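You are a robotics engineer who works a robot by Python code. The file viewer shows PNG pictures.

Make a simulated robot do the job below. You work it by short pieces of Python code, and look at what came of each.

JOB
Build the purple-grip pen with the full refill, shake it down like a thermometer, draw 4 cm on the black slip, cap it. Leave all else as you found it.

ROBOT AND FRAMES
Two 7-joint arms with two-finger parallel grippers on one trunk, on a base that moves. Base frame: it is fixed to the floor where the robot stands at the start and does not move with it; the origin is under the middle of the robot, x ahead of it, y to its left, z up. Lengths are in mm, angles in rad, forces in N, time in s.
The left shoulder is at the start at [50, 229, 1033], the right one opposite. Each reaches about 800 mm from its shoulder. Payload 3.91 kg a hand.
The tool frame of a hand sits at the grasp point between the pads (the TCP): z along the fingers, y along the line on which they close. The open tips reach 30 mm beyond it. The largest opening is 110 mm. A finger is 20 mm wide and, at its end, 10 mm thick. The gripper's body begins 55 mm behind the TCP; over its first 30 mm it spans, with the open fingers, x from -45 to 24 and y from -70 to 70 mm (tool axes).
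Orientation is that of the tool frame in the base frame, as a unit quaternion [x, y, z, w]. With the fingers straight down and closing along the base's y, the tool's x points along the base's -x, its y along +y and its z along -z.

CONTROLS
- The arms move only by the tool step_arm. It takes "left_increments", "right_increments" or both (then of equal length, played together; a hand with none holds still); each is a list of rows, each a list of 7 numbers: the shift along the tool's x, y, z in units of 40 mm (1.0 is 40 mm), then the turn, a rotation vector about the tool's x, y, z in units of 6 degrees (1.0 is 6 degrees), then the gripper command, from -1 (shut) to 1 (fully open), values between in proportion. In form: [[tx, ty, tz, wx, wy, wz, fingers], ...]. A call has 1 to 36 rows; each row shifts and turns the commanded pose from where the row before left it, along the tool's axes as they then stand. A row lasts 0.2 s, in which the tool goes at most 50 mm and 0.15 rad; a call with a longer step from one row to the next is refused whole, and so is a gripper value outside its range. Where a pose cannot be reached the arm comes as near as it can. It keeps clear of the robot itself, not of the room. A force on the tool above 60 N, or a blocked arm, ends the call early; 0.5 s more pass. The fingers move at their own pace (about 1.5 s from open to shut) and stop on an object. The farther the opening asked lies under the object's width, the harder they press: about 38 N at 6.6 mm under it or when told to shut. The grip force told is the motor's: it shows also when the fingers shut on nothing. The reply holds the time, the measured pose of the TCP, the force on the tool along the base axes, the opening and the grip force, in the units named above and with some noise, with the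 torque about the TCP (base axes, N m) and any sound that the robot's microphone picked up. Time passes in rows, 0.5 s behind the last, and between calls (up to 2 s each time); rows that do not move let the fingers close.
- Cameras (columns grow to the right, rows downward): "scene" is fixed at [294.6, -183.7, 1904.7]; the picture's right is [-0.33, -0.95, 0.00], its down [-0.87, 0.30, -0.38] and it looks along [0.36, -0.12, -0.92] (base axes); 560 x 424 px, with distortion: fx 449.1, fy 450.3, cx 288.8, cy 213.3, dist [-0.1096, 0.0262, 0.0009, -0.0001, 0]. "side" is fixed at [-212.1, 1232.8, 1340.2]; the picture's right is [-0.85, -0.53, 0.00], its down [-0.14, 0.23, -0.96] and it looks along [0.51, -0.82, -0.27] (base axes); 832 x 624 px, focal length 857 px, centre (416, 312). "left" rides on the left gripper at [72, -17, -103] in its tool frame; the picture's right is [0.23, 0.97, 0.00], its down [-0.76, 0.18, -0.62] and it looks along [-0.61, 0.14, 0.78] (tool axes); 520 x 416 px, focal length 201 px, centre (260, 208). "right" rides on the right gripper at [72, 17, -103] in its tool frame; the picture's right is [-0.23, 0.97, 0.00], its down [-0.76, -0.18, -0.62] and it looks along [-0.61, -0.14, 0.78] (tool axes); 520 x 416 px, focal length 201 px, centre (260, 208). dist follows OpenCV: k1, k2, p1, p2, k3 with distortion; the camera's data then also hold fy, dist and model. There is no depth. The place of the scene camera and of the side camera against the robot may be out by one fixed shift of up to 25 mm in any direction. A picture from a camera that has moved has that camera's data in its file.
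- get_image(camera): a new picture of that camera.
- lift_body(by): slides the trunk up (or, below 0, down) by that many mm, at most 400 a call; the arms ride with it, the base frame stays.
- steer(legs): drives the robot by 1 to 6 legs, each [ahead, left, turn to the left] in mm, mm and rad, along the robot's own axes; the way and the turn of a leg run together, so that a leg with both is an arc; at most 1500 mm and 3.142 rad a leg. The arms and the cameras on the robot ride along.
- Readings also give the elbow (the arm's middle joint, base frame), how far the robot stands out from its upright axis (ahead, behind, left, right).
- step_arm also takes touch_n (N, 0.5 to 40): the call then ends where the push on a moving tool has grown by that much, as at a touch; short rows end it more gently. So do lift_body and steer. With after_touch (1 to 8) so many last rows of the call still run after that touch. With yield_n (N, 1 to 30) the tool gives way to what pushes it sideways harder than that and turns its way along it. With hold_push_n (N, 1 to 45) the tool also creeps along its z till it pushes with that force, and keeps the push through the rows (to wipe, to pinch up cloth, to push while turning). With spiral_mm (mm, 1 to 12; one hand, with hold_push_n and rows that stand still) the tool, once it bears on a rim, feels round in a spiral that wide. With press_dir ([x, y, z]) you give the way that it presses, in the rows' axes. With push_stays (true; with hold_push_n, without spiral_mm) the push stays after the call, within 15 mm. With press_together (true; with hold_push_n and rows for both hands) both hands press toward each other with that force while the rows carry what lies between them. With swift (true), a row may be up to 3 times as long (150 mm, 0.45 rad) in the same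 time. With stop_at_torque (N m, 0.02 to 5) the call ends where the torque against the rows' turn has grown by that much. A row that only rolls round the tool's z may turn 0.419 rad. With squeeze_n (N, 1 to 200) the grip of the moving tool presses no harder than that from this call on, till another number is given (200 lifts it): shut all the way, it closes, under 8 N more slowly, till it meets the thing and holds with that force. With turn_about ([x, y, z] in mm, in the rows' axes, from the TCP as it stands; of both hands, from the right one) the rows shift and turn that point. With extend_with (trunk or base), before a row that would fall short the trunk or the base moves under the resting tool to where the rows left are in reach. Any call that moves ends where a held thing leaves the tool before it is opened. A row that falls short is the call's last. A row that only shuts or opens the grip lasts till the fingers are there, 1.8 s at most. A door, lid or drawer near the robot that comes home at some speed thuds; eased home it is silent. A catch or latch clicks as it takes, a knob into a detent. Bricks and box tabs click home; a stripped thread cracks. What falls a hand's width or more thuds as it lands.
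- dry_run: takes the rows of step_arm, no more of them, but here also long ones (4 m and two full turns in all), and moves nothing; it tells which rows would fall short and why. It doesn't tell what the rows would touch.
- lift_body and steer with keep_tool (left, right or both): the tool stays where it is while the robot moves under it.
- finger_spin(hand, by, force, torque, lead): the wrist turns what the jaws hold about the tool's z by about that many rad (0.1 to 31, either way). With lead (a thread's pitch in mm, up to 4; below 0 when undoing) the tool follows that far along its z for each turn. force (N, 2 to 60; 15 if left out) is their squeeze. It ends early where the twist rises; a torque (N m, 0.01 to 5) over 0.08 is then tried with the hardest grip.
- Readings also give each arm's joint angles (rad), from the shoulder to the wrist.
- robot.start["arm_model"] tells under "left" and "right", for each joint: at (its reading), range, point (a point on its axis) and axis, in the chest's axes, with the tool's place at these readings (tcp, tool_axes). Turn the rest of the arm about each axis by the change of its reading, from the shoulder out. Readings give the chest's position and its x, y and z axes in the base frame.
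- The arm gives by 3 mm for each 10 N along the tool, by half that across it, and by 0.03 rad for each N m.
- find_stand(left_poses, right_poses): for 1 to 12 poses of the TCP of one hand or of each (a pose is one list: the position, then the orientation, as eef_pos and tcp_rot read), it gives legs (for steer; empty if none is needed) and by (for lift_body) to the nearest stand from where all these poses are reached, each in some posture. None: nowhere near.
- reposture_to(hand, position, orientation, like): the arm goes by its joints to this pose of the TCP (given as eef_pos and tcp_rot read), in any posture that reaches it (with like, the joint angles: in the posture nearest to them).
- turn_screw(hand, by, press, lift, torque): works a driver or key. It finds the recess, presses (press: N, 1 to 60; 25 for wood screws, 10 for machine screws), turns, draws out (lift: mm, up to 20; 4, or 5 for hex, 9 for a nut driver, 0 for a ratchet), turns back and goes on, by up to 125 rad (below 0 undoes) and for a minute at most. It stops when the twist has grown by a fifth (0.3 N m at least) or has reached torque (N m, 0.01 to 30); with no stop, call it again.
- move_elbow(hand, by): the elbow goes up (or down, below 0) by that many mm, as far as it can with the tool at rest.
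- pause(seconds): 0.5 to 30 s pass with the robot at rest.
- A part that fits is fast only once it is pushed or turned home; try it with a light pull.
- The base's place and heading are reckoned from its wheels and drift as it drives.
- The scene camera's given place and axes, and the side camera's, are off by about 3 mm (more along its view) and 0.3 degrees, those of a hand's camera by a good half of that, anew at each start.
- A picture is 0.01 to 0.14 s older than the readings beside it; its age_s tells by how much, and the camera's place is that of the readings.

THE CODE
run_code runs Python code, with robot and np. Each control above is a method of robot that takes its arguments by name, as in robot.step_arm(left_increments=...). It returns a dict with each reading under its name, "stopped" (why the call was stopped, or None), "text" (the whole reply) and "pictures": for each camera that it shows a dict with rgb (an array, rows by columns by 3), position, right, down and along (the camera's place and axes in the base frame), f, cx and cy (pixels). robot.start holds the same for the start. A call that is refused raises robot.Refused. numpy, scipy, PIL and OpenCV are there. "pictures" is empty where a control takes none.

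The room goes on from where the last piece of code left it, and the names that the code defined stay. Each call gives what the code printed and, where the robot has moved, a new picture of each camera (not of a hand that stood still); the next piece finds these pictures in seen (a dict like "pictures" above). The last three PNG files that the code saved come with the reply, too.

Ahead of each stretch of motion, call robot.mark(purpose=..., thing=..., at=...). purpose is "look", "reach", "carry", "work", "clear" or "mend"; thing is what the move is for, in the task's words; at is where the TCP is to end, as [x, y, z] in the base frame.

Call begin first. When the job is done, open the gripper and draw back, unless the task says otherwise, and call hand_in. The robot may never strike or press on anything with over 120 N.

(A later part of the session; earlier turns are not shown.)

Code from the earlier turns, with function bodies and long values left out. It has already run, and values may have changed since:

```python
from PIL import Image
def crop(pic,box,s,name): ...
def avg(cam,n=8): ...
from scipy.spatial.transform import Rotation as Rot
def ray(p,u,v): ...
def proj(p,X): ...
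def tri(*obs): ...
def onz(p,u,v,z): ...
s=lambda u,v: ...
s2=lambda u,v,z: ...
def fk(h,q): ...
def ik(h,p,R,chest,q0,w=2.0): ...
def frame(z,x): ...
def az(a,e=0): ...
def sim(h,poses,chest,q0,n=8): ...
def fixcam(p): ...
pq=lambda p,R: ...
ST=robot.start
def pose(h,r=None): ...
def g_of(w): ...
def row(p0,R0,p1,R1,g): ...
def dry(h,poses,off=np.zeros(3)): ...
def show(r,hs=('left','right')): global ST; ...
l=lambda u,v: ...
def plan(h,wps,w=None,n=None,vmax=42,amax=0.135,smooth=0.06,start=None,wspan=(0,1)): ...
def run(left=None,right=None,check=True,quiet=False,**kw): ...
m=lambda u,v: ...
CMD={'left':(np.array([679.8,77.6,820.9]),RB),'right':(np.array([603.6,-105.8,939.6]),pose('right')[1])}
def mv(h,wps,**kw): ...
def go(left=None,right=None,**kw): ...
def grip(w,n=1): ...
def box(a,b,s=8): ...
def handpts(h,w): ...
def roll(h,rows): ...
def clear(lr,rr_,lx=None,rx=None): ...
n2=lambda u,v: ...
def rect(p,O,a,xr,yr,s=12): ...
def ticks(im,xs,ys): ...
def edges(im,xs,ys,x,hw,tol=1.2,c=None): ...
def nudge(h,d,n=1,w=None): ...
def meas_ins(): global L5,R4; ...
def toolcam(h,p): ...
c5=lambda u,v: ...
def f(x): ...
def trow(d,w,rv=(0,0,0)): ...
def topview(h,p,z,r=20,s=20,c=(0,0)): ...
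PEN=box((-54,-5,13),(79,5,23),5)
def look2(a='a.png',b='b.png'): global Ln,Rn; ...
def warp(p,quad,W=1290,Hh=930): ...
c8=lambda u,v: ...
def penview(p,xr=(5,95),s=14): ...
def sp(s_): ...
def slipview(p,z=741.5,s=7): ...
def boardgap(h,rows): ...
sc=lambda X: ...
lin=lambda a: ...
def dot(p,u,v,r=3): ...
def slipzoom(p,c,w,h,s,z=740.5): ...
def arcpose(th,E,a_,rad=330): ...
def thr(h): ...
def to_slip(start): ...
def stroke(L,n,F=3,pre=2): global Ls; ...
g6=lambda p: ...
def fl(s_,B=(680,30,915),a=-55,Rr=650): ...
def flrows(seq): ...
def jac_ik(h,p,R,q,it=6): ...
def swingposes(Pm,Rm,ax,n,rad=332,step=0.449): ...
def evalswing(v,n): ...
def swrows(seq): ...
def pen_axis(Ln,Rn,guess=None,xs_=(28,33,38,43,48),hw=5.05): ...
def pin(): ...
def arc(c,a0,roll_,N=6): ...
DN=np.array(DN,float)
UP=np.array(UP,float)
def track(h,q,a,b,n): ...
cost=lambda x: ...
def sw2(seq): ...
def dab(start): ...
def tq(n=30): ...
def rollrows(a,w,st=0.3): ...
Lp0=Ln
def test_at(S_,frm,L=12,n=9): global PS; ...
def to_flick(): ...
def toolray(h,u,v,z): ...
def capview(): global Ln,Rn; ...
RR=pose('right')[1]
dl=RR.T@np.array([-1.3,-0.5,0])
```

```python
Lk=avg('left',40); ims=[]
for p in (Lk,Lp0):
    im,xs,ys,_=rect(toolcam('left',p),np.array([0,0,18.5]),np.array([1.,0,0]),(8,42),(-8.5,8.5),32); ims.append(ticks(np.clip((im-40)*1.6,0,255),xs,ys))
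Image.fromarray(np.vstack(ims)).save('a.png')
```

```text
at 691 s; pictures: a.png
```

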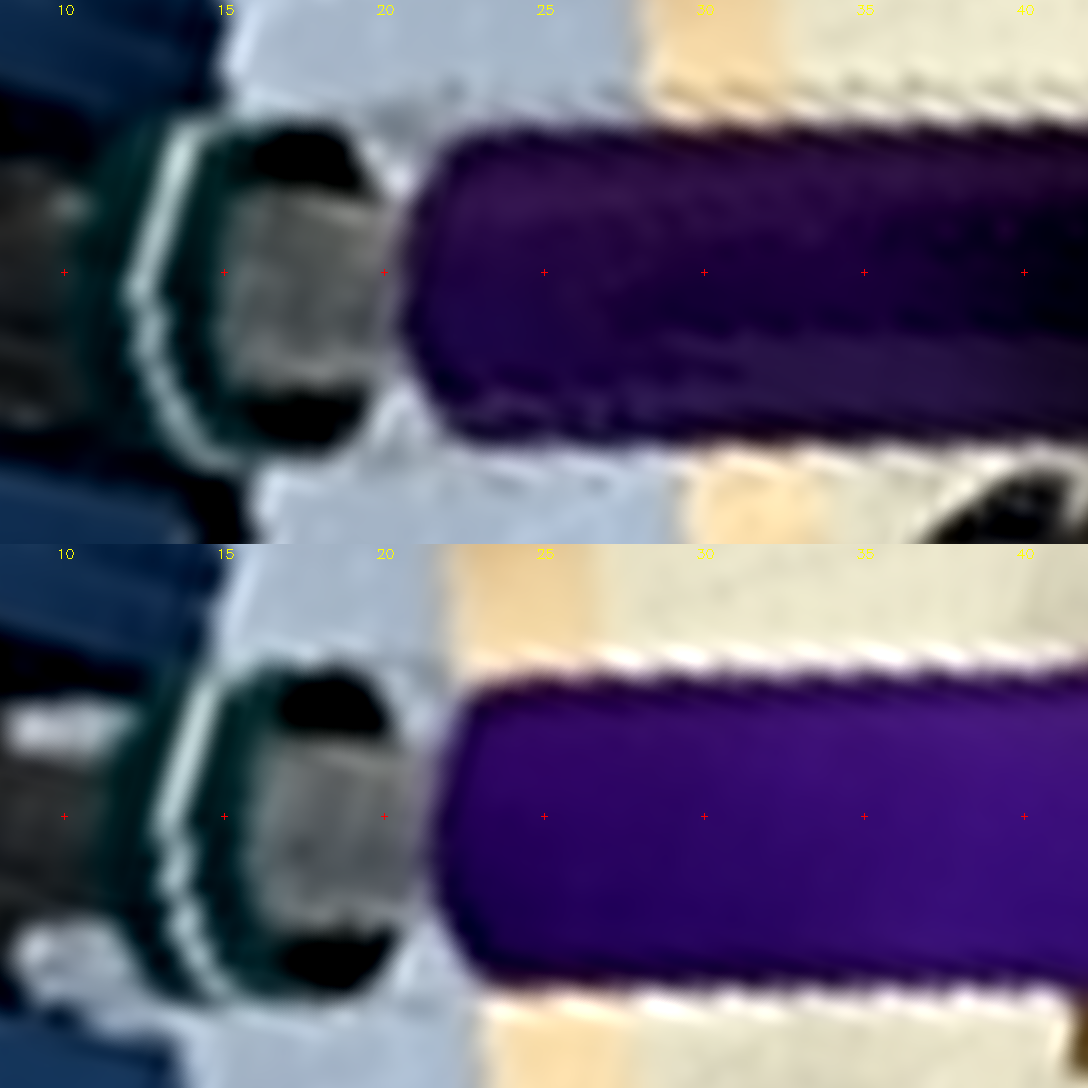

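```python
r=run(right=grip(0,6),hold_push_n=28,squeeze_n=200)
Lk2=avg('left',30); ims=[]
for p in (Lk,Lk2):
    im,xs,ys,_=rect(toolcam('left',p),np.array([0,0,18.5]),np.array([1.,0,0]),(6,46),(-8,11),28); ims.append(ticks(np.clip((im-30)*1.5,0,255),xs,ys))
Image.fromarray(np.vstack(ims)).save('a.png')
```

```text
t 692.4 stopped None
  left [656.6, -44.0, 839.4] [0.605, -0.405, 0.568, 0.382] F [1.2, 1.6, -26.8] T [0.34, 0.16, 0.06] w 10.1 gf 38.5 q [0.717, 0.476, -1.321, 1.724, 2.876, -0.007, 1.077]
  right [664.9, -62.9, 914.3] [0.991, 0.132, 0.003, 0.009] F [-1.5, -1.2, 27.2] T [0.01, 0.26, 0.01] w 12.0 gf 30.7 q [1.52, 0.569, -1.477, 1.777, -1.613, 1.66, 0.941]
  * left_mean force [1.95, 1.07, -24.63]
  * right_mean force [-2.21, -0.98, 24.2]
  * right joints allow a turn about the tool's z of [2.094, -3.84]
at 692 s; pictures: scene, right, side, a.png
```

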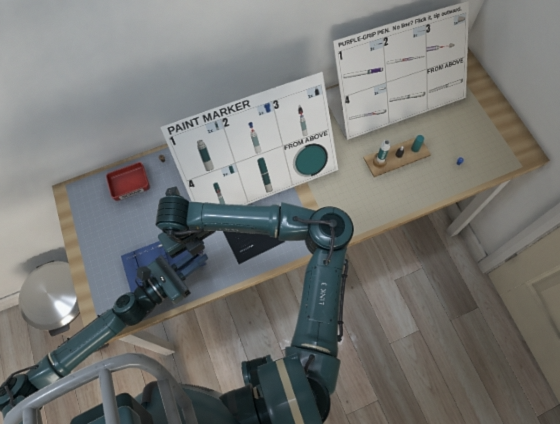

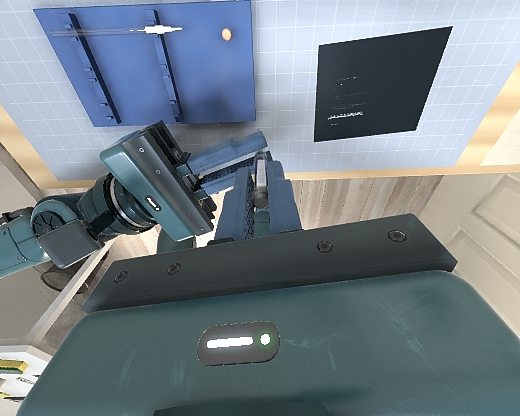

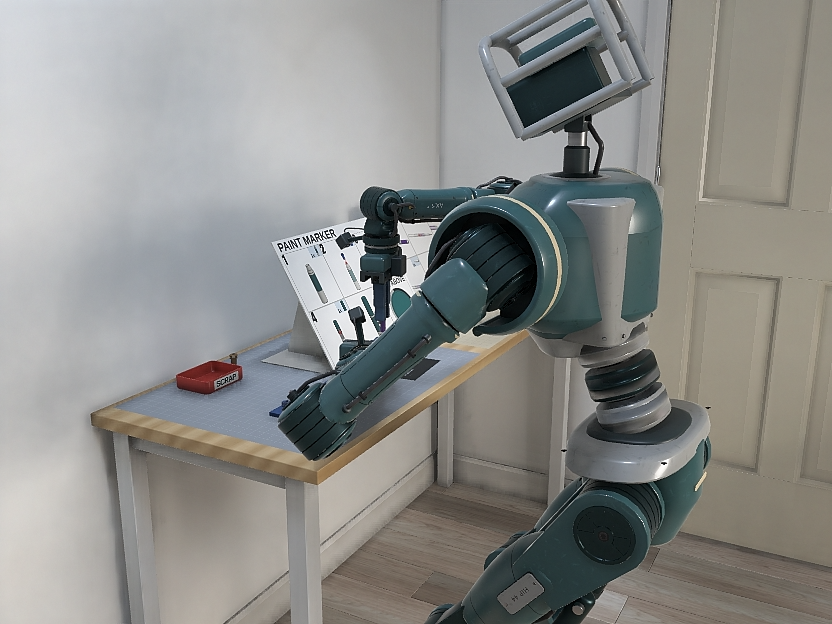

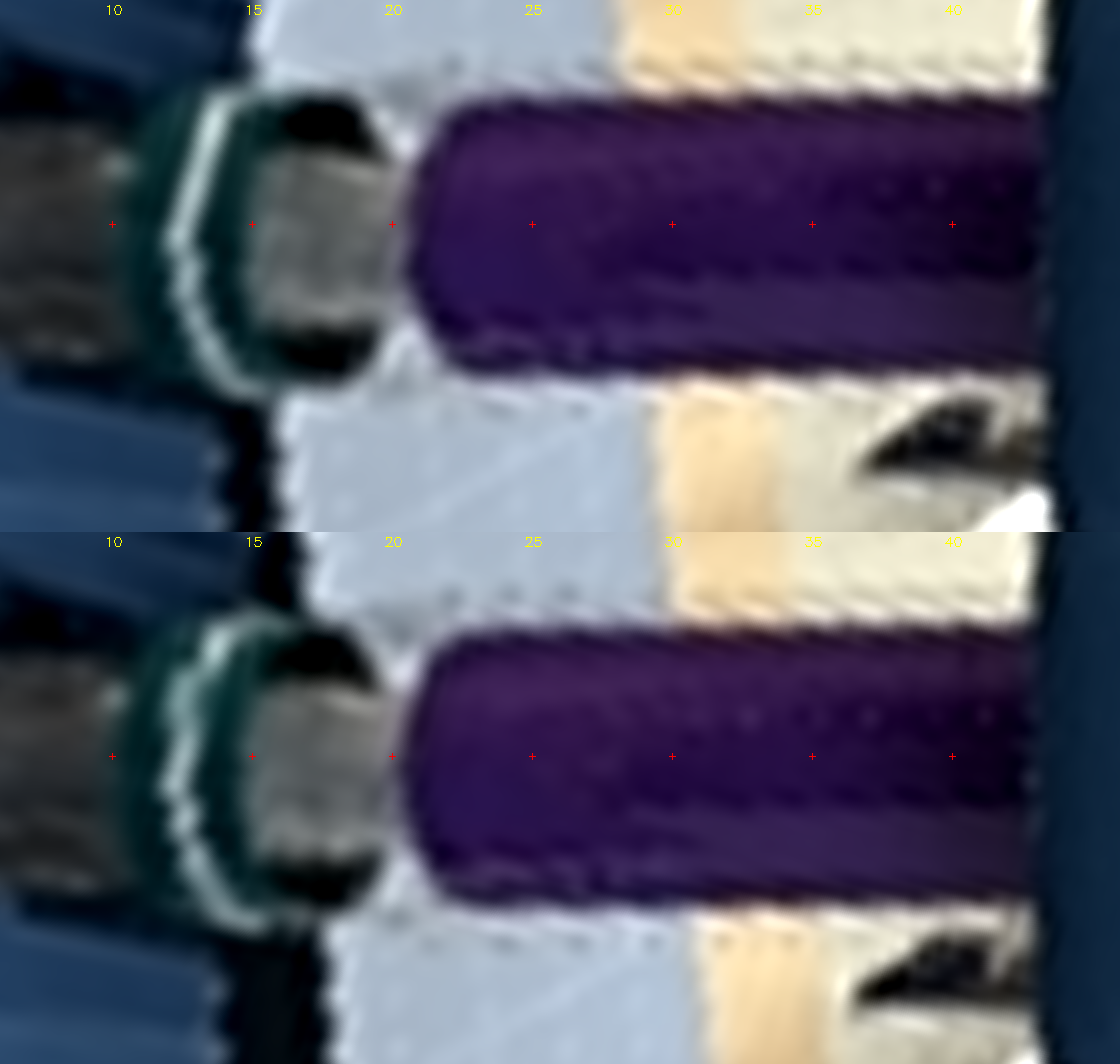

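```python
r=run(right=[trow((0,0,-3.5),0)]*3+grip(0,2))
F=ST['right_mean force'][2]; print(F)
k=max((27-F)/10.5,1.2); d=min((F+4.5)/k,9); print(k,d)
r=run(right=[trow((0,0,-d/4),0)]*4+grip(0,3))
Lk3=avg('left',30); ims=[]
for p in (Lk2,Lk3):
    im,xs,ys,_=rect(toolcam('left',p),np.array([0,0,18.5]),np.array([1.,0,0]),(6,46),(-8,11),28); ims.append(ticks(np.clip((im-30)*1.5,0,255),xs,ys))
Image.fromarray(np.vstack(ims)).save('a.png')
```

```text
t 693.5 stopped None
  left [656.5, -44.1, 842.5] [0.603, -0.404, 0.571, 0.384] F [0.5, 1.8, -16.0] T [0.23, 0.05, 0.0] w 10.1 gf 38.2 q [0.717, 0.475, -1.316, 1.731, 2.876, -0.009, 1.077]
  right [665.3, -62.7, 920.3] [0.991, 0.131, 0.002, 0.013] F [-0.6, -1.3, 16.0] T [-0.04, 0.11, 0.02] w 12.0 gf 30.7 q [1.529, 0.565, -1.471, 1.777, -1.606, 1.672, 0.946]
  * left_mean force [0.59, 1.75, -16.51]
  * right_mean force [-1.23, -1.06, 16.02]
  * right joints allow a turn about the tool's z of [2.094, -3.84]
16.02
1.2 9
t 695.0 stopped None
  left [654.8, -45.5, 845.7] [0.6, -0.405, 0.571, 0.386] F [-0.1, -2.0, -2.6] T [0.11, 0.06, -0.01] w 10.1 gf 37.7 q [0.717, 0.475, -1.312, 1.735, 2.876, -0.01, 1.077]
  right [663.7, -63.8, 922.6] [0.991, 0.131, 0.002, 0.013] F [0.7, 1.8, 2.1] T [0.07, -0.07, -0.02] w 12.0 gf 30.6 q [1.532, 0.569, -1.468, 1.78, -1.6, 1.676, 0.946]
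  * left_mean force [-0.4, -1.71, -3.34]
  * right_mean force [-0.19, 1.54, 3.24]
  * right joints allow a turn about the tool's z of [2.094, -3.84]
at 695 s; pictures: scene, right, left, side, a.png
```

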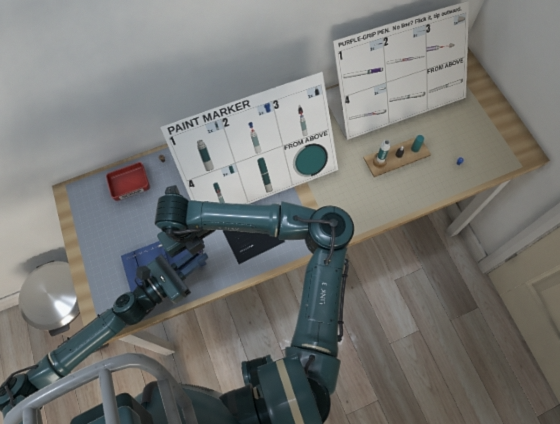

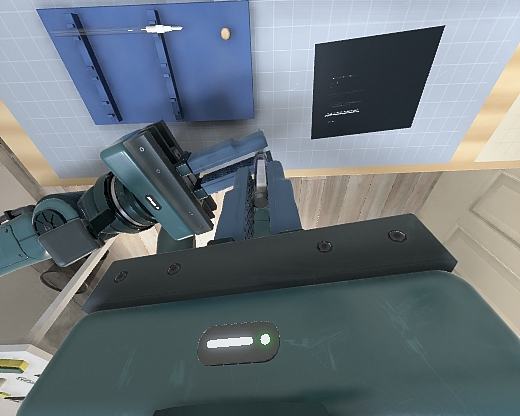

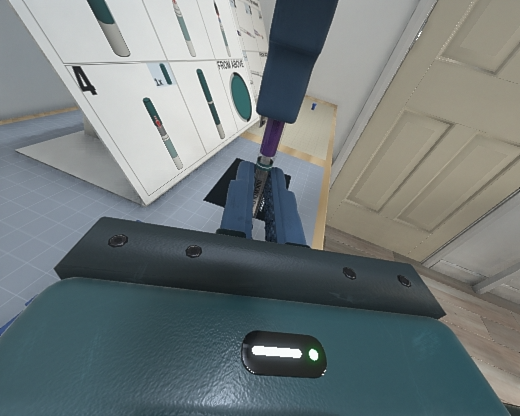

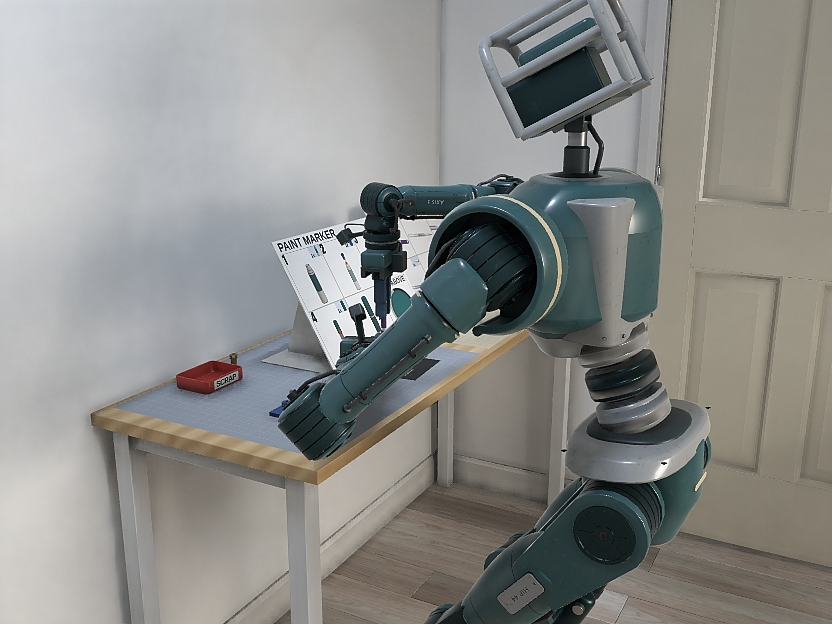

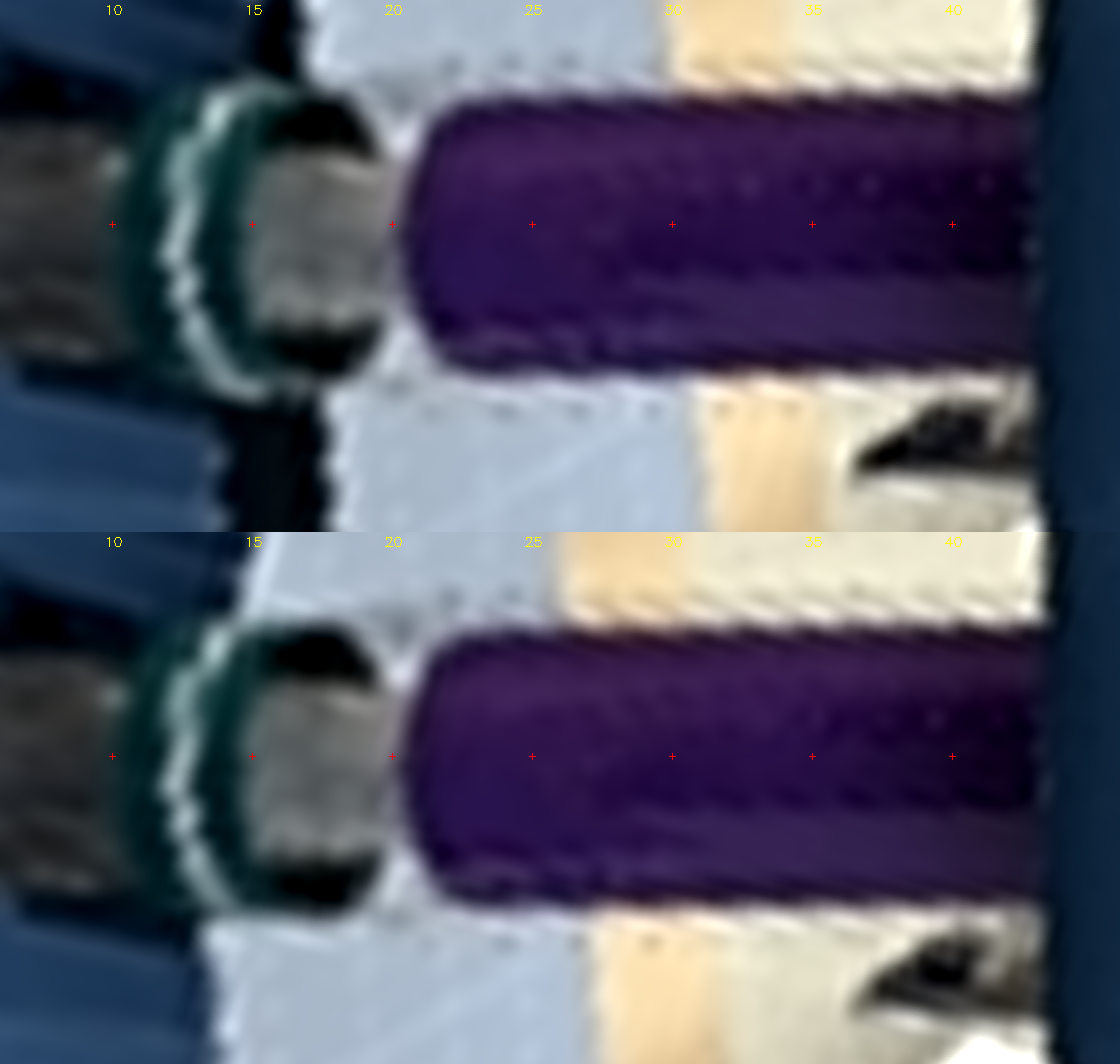

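```python
r=run(right=[trow((0,0,-1.7),0)]*3+grip(0,3))
Lk4=avg('left',30); ims=[]
for p in (Lk3,Lk4):
    im,xs,ys,_=rect(toolcam('left',p),np.array([0,0,18.5]),np.array([1.,0,0]),(6,46),(-8,11),28); ims.append(ticks(np.clip((im-30)*1.5,0,255),xs,ys))
Image.fromarray(np.vstack(ims)).save('a.png')
Rt=avg('right',8); crop(Rt,(30,0,270,140),5,'b.png')
```

```text
t 696.3 stopped None
  left [655.7, -45.7, 848.5] [0.599, -0.403, 0.574, 0.386] F [-0.4, -2.8, 4.0] T [0.03, 0.01, 0.01] w 10.1 gf 37.9 q [0.719, 0.473, -1.311, 1.737, 2.876, -0.01, 1.077]
  right [664.4, -64.6, 924.4] [0.991, 0.131, 0.001, 0.013] F [-0.6, 2.3, -4.7] T [0.1, -0.09, -0.02] w 12.0 gf 30.6 q [1.538, 0.569, -1.466, 1.778, -1.595, 1.681, 0.944]
  * left_mean force [-0.44, -2.75, 3.9]
  * right_mean force [-0.1, 2.53, -4.27]
  * right joints allow a turn about the tool's z of [2.094, -3.84]
at 696 s; pictures: scene, side, a.png, b.png
```

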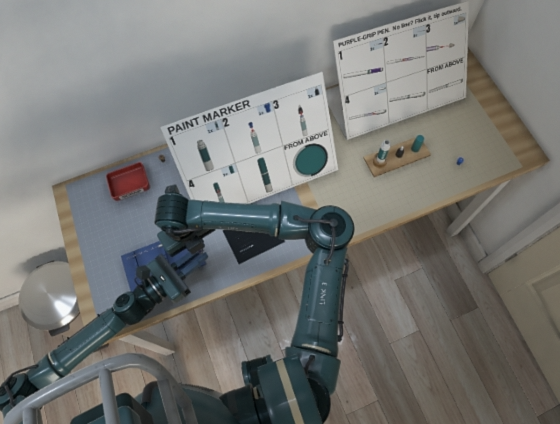

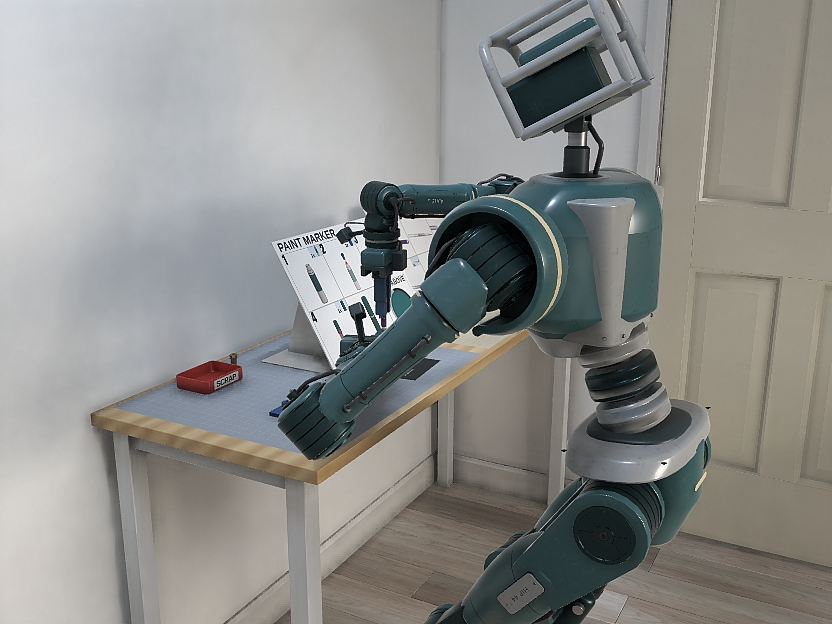

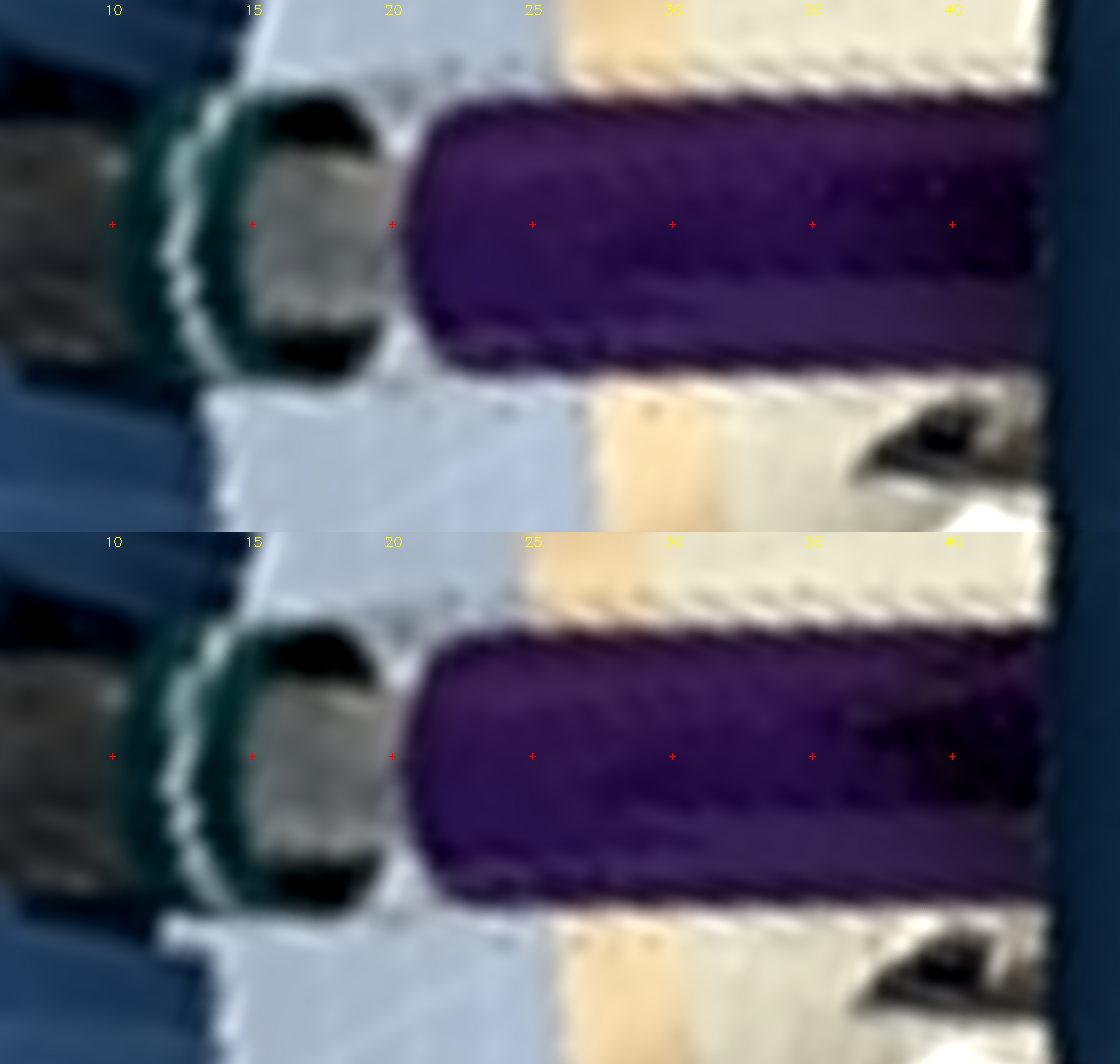

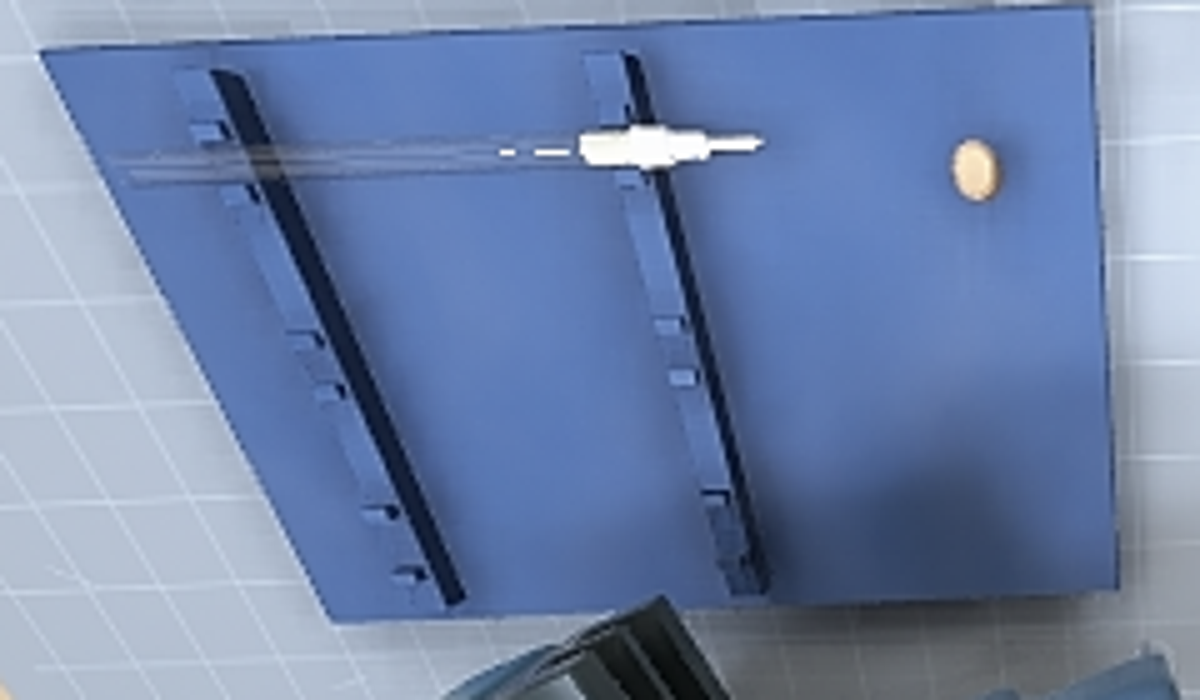

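```python
W_=[onz(Rt,30+u/5,v/5,761) for u,v in [(330,392),(378,513),(410,573),(684,377),(716,497)]]
print(np.round(W_,1)); A_=(W_[0]+W_[1])/2; B_=(W_[3]+W_[4])/2; hd=np.degrees(np.arctan2(*(B_-A_)[[1,0]])); print(A_,B_,hd)
LAY=(A_+B_)/2; LAY[2]=781
robot.mark(purpose='clear',thing='cap',at=[520,-250,960])
r=run(right=[trow((0,0,2.5),0)]+grip(30,1),quiet=True)
pR,RR=pose('right'); CMD['right']=(pR,RR); pL,RL=pose('left'); CMD['left']=(pL,RL)
PENC=np.r_[PEN,box((19,-11,12),(78,7,25),4)]
RLAY=frame(DN,az(-86.5))@Rot.from_rotvec([0,np.radians(-1.8),0]).as_matrix(); print(RLAY@np.array([1,0,-0.042]))
rr=mv('right',[(pR+[0,0,55],RR),(pR+[-60,-110,60],frame(DN,az(8))),([520,-250,980],frame(DN,az(0)))],w=60,wspan=(0.3,1),smooth=0.04)
lr=grip(0,4)+mv('left',[(pL+[8,35,25],frame(az(-74,-30),UP)),(LAY+[0,0,45],RLAY),(LAY+[0,0,16],RLAY)],smooth=0.03)
clear(lr,rr,PENC,None); boardgap('left',lr)
n=len(lr); print(robot.dry_run(left_increments=lr,right_increments=rr+grip(60,n-len(rr)))['text'])
```

```text
[[707.9 115.4 761. ]
 [683.8 115.4 761. ]
 [670.7 113.4 761. ]
 [713.3  37.1 761. ]
 [689.6  35.6 761. ]]
[695.87 115.41 761.  ] [701.45  36.36 761.  ] -85.96710605584833
t 697.1 stopped None
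  right [663.7, -64.4, 923.2] [0.991, 0.13, 0.001, 0.013] F [0.5, -1.2, 0.4] T [0.02, 0.0, -0.01] w 29.9 gf 0.0 q [1.536, 0.571, -1.466, 1.782, -1.597, 1.681, 0.948]
  * right joints allow a turn about the tool's z of [2.094, -3.84]
[ 0.06 -1.    0.01]
gap [  6.  15.  27.  45.  78. 116. 156. 188. 202. 209. 218. 220. 221. 223. 223. 223. 225. 230. 230.]
zmin [[790. 790. 790. 790. 791. 794. 799. 806. 810. 807. 804. 802. 801. 801. 802. 801. 795. 776. 767.]
 [903. 934. 949. 951. 953. 952. 951. 950. 950. 950. 950. 950. 950. 950. 950. 950. 950. 950. 950.]]
board [98, 98, 98, 98, 99, 102, 106, 110, 111, 108, 105, 101, 97, 93, 88, 83, 77, 66, 61]
every row is in reach
at 697 s; pictures: scene, right, left, side
```

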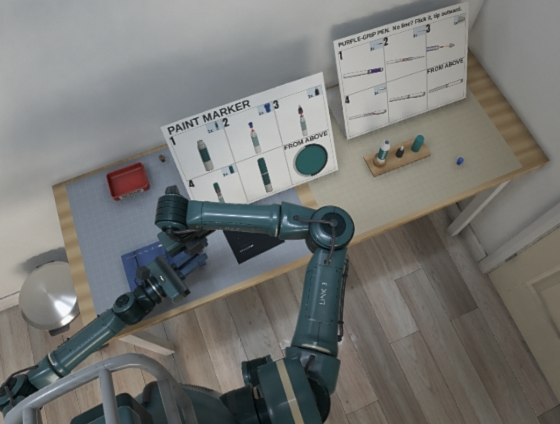

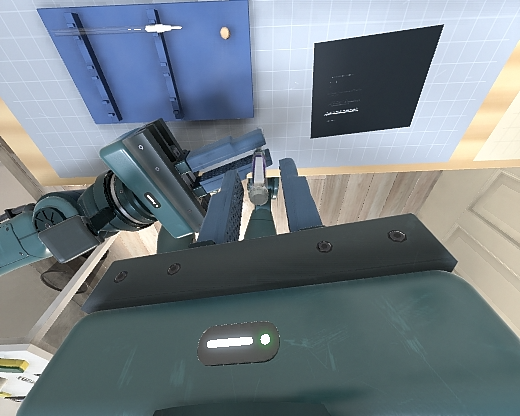

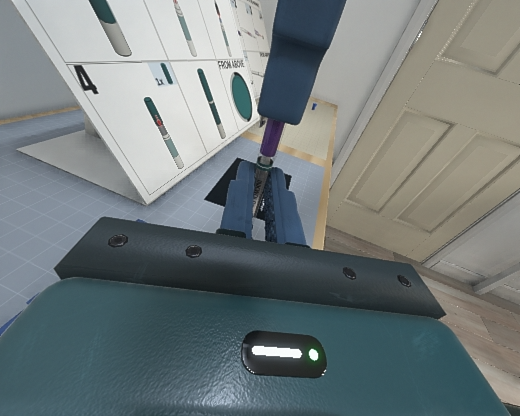

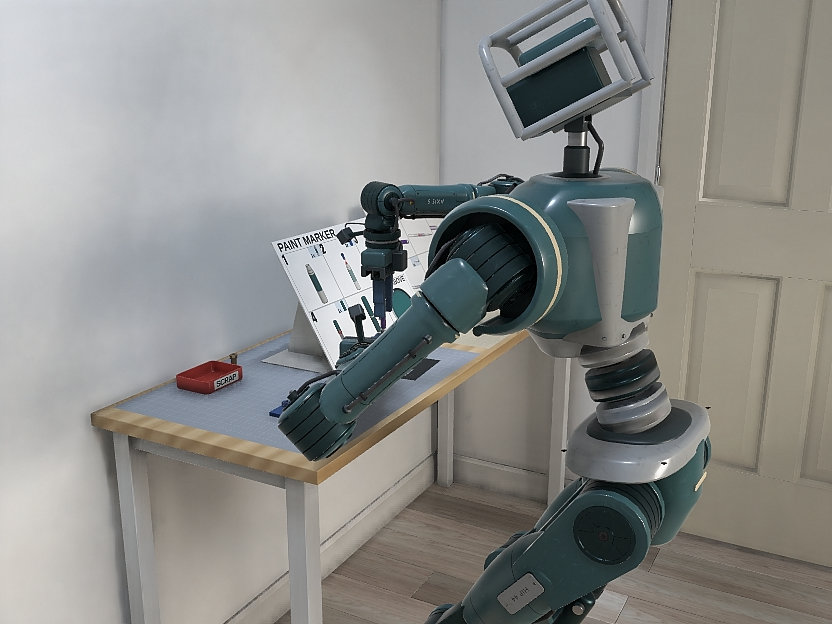

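```python
robot.mark(purpose='carry',thing='capped pen to the tray',at=LAY.tolist())
r=go(lr,rr)
Ly=avg('left',10); crop(Ly,(190,20,390,220),5,'a.png')
pL=pose('left')[0]
Image.fromarray(topview('left',Ly,pL[2]-760,r=30,s=14,c=(40,0))).save('b.png')
Image.fromarray(penview(Ly)).save('c.png')
```

```text
t 702.1 stopped None
  left [698.3, 76.5, 799.3] [0.729, -0.684, -0.011, -0.011] F [0.9, -0.3, -0.4] T [0.03, -0.01, -0.02] w 10.1 gf 37.7 q [1.943, -0.07, -2.529, 1.412, 2.3, -0.806, 2.608]
  right [522.9, -250.0, 979.3] [1.0, 0.003, 0.0, 0.001] F [0.1, 0.4, 0.7] T [-0.02, 0.01, 0.03] w 61.2 gf 0.0 q [1.573, 1.379, -1.272, 2.339, -1.36, 1.785, 0.977]
  * left joints allow a turn about the tool's z of [5.76, -0.349]
  * right joints allow a turn about the tool's z of [1.92, -3.84]
   err right [ 2.9  0.  -0.7] [-0.11  0.    0.34]
   err left [-0.36  0.61  2.3 ] [-0.01 -0.06  0.15]
at 702 s; pictures: scene, right, left, side, a.png, b.png, c.png
```

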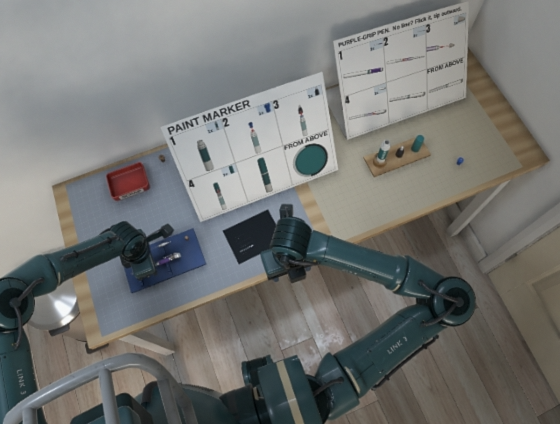

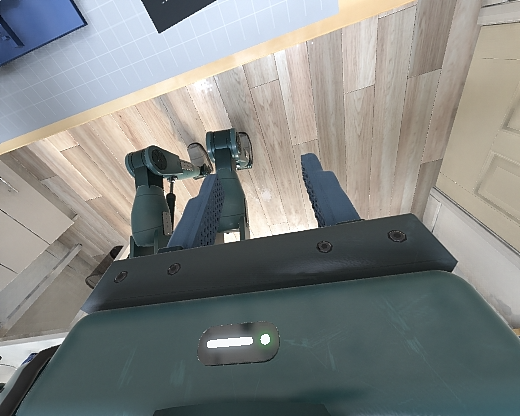

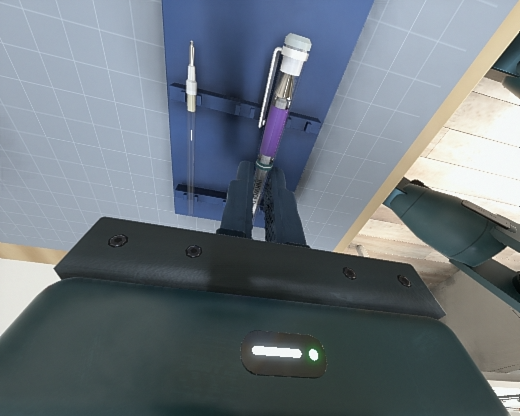

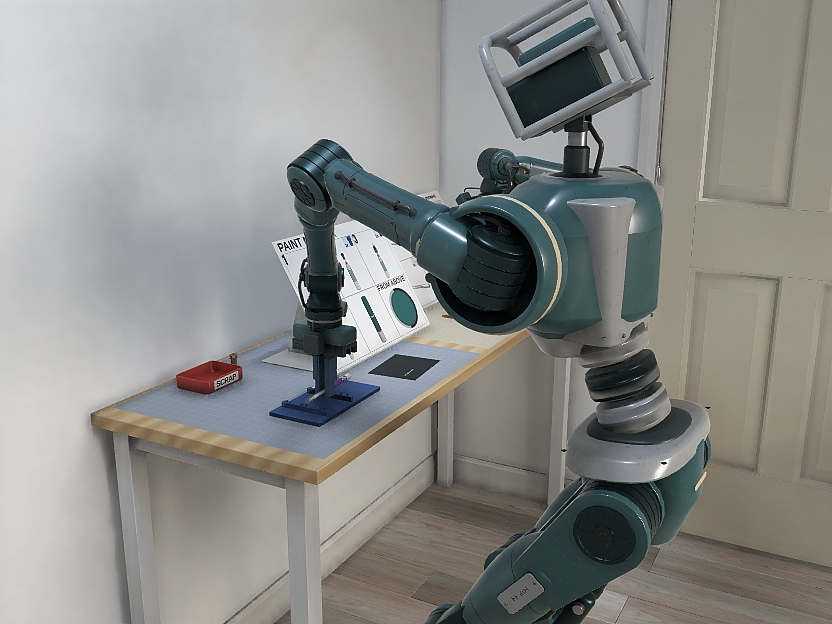

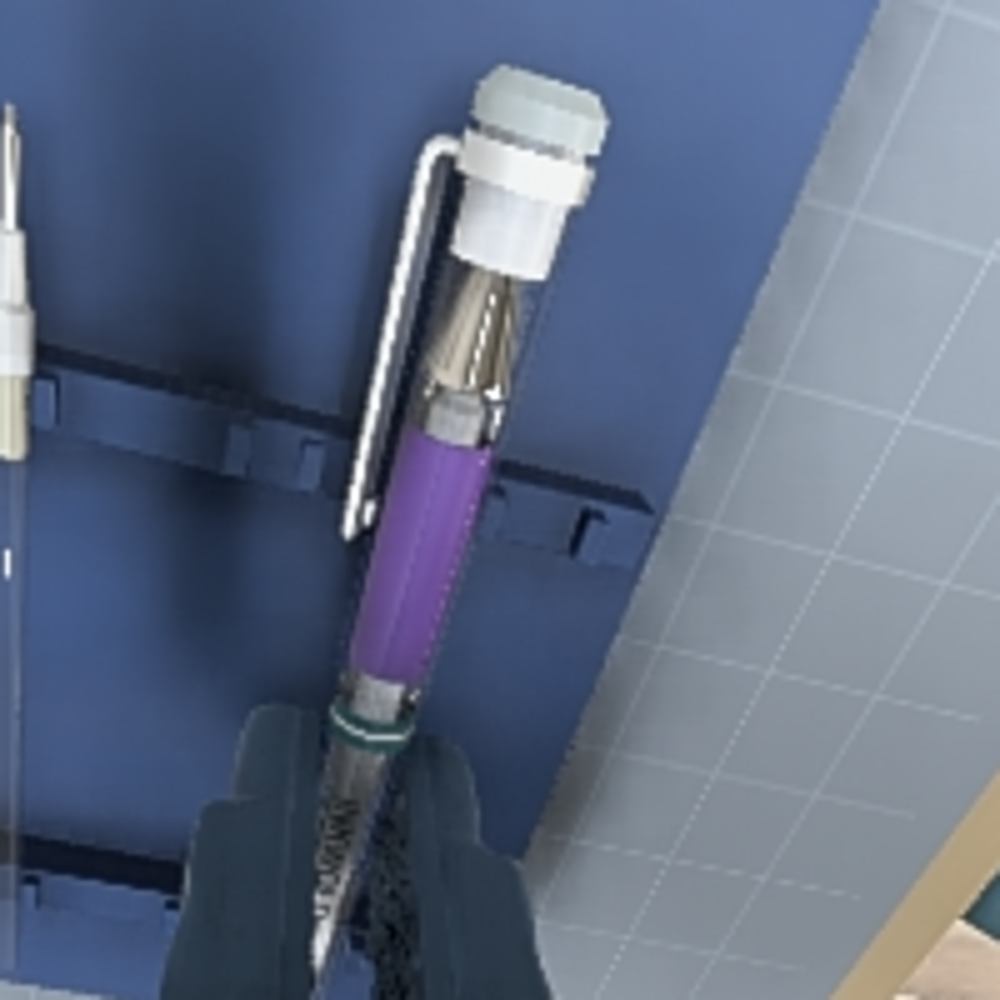

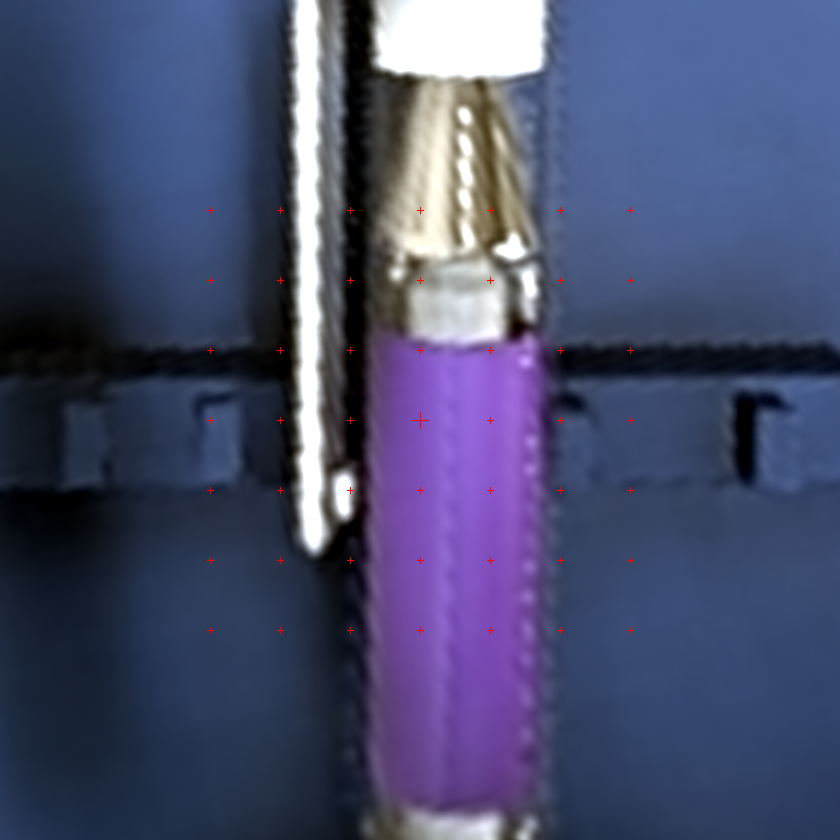

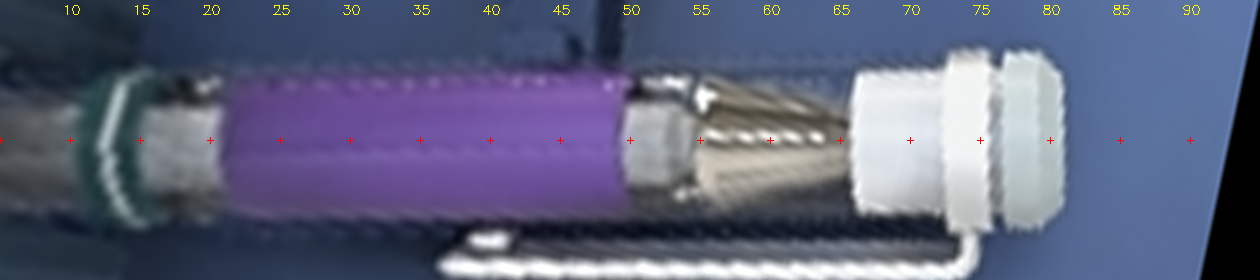

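```python
dd=pose('left')[1].T@np.array([0,0,-1.])
r=run(left=[trow(dd*4,0)]*3+[trow(dd*1,0)]*11,touch_n=2); print(pose('left')[0])
Ly=avg('left',6); crop(Ly,(190,20,390,220),5,'a.png'); crop(avg('side',8),(260,350,390,435),8,'b.png')
```

```text
t 703.6 stopped stopped in row 5 (left hand): the force on the tool changed by as much as was asked; the commanded pose now lies on the row's line, as far along as the tool got
  left [698.5, 77.4, 787.8] [0.729, -0.684, -0.011, -0.011] F [0.0, 1.0, 0.8] T [-0.02, 0.01, 0.0] w 10.1 gf 37.9 q [1.876, -0.023, -2.461, 1.401, 2.168, -0.843, 2.67]
  right [522.8, -250.0, 979.3] [1.0, 0.003, 0.0, 0.0] F [0.5, 0.7, -0.1] T [0.01, 0.02, -0.03] w 61.2 gf 0.0 q [1.573, 1.379, -1.271, 2.337, -1.358, 1.787, 0.977]
  * left joints allow a turn about the tool's z of [5.76, -0.349]
  * stopped in row 5 (left hand) the force on the tool changed by as much as was asked; the commanded pose now lies on the row's line, as far along as the tool got
[698.5  77.4 787.8]
at 704 s; pictures: scene, left, side, a.png, b.png
```

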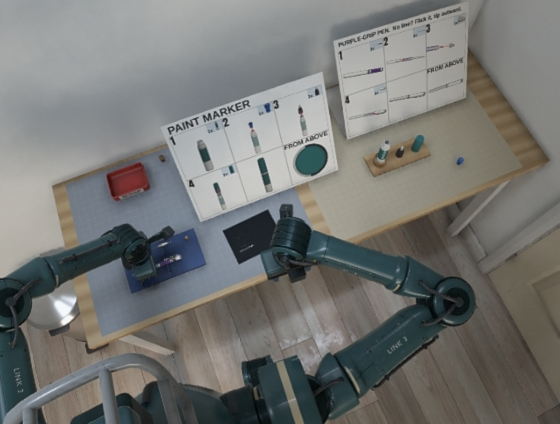

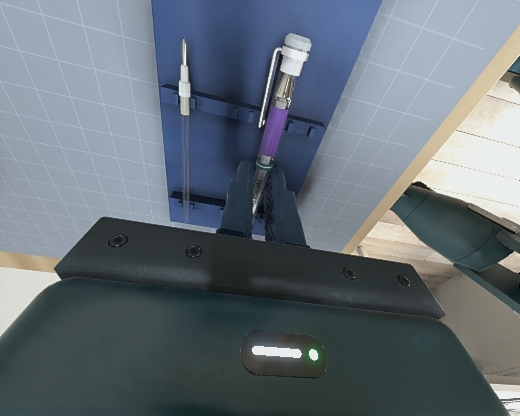

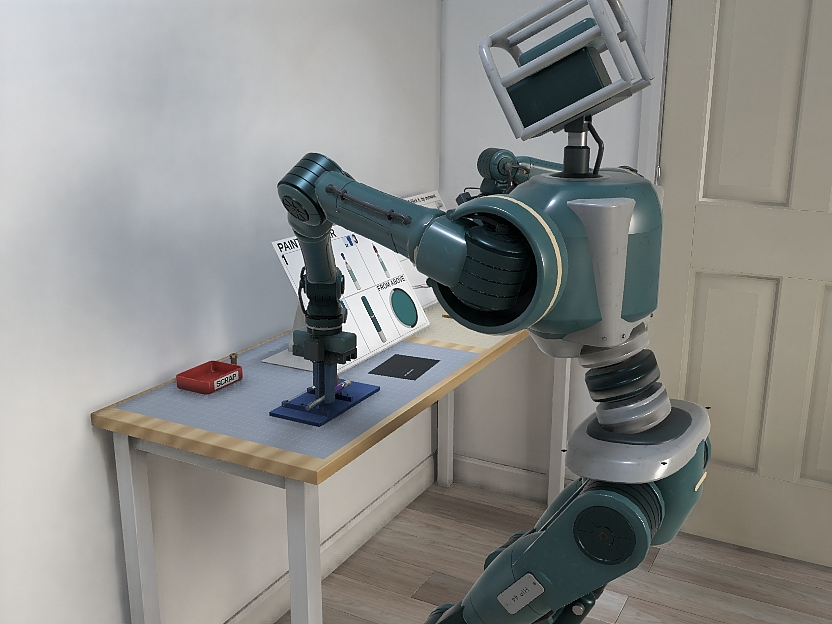

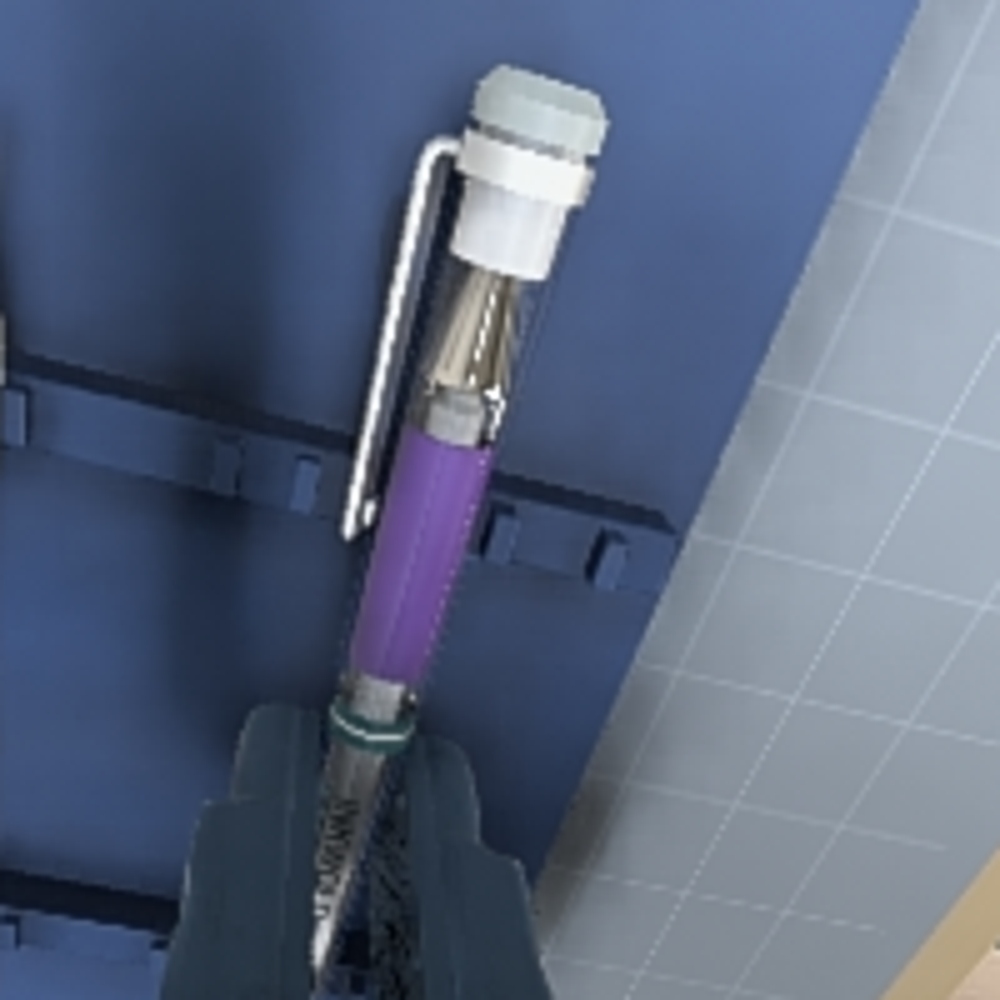

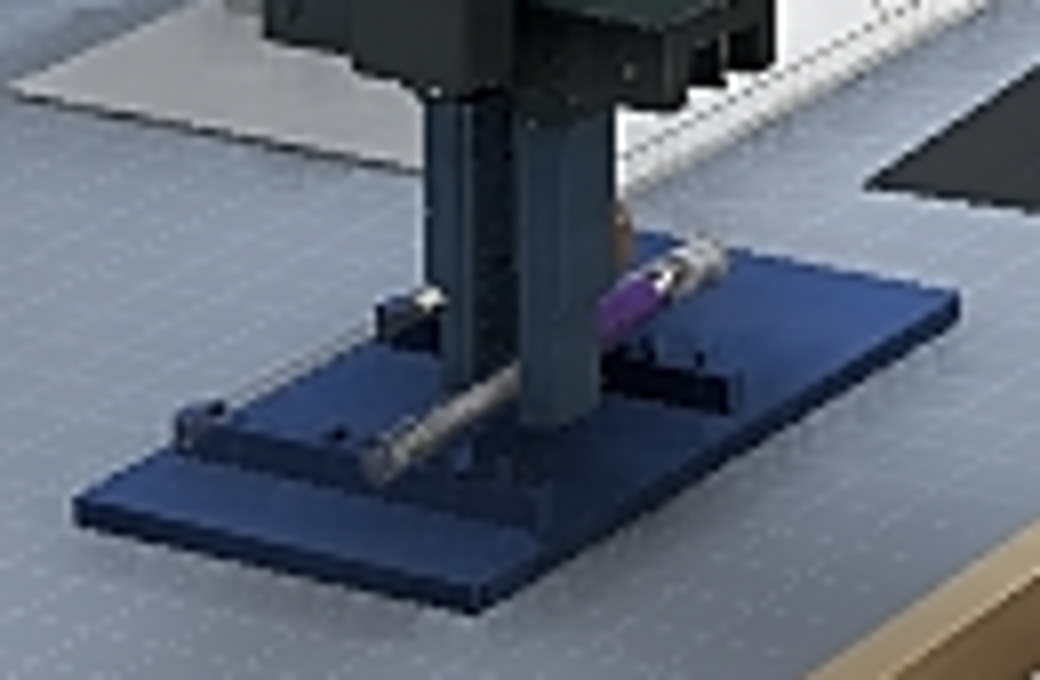

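```python
r=run(left=[trow(dd*0.9,0)]*10,touch_n=3); print(pose('left')[0])
Ly=avg('left',6); crop(Ly,(190,20,390,220),5,'a.png'); crop(avg('side',8),(260,350,390,435),8,'b.png')
```

```text
t 704.9 stopped stopped in row 4 (left hand): the force on the tool changed by as much as was asked; the commanded pose now lies on the row's line, as far along as the tool got
  left [698.7, 77.2, 787.9] [0.729, -0.684, -0.011, -0.011] F [-0.7, 0.4, 0.8] T [-0.02, -0.01, 0.04] w 10.1 gf 38.4 q [1.861, -0.003, -2.429, 1.401, 2.126, -0.866, 2.69]
  right [522.9, -250.0, 979.4] [1.0, 0.003, 0.0, 0.001] F [0.6, -0.6, 0.4] T [0.0, -0.01, -0.01] w 61.2 gf 0.1 q [1.574, 1.377, -1.271, 2.337, -1.356, 1.789, 0.977]
  * left joints allow a turn about the tool's z of [5.76, -0.349]
  * stopped in row 4 (left hand) the force on the tool changed by as much as was asked; the commanded pose now lies on the row's line, as far along as the tool got
[698.7  77.2 787.9]
at 705 s; pictures: scene, side, a.png, b.png
```

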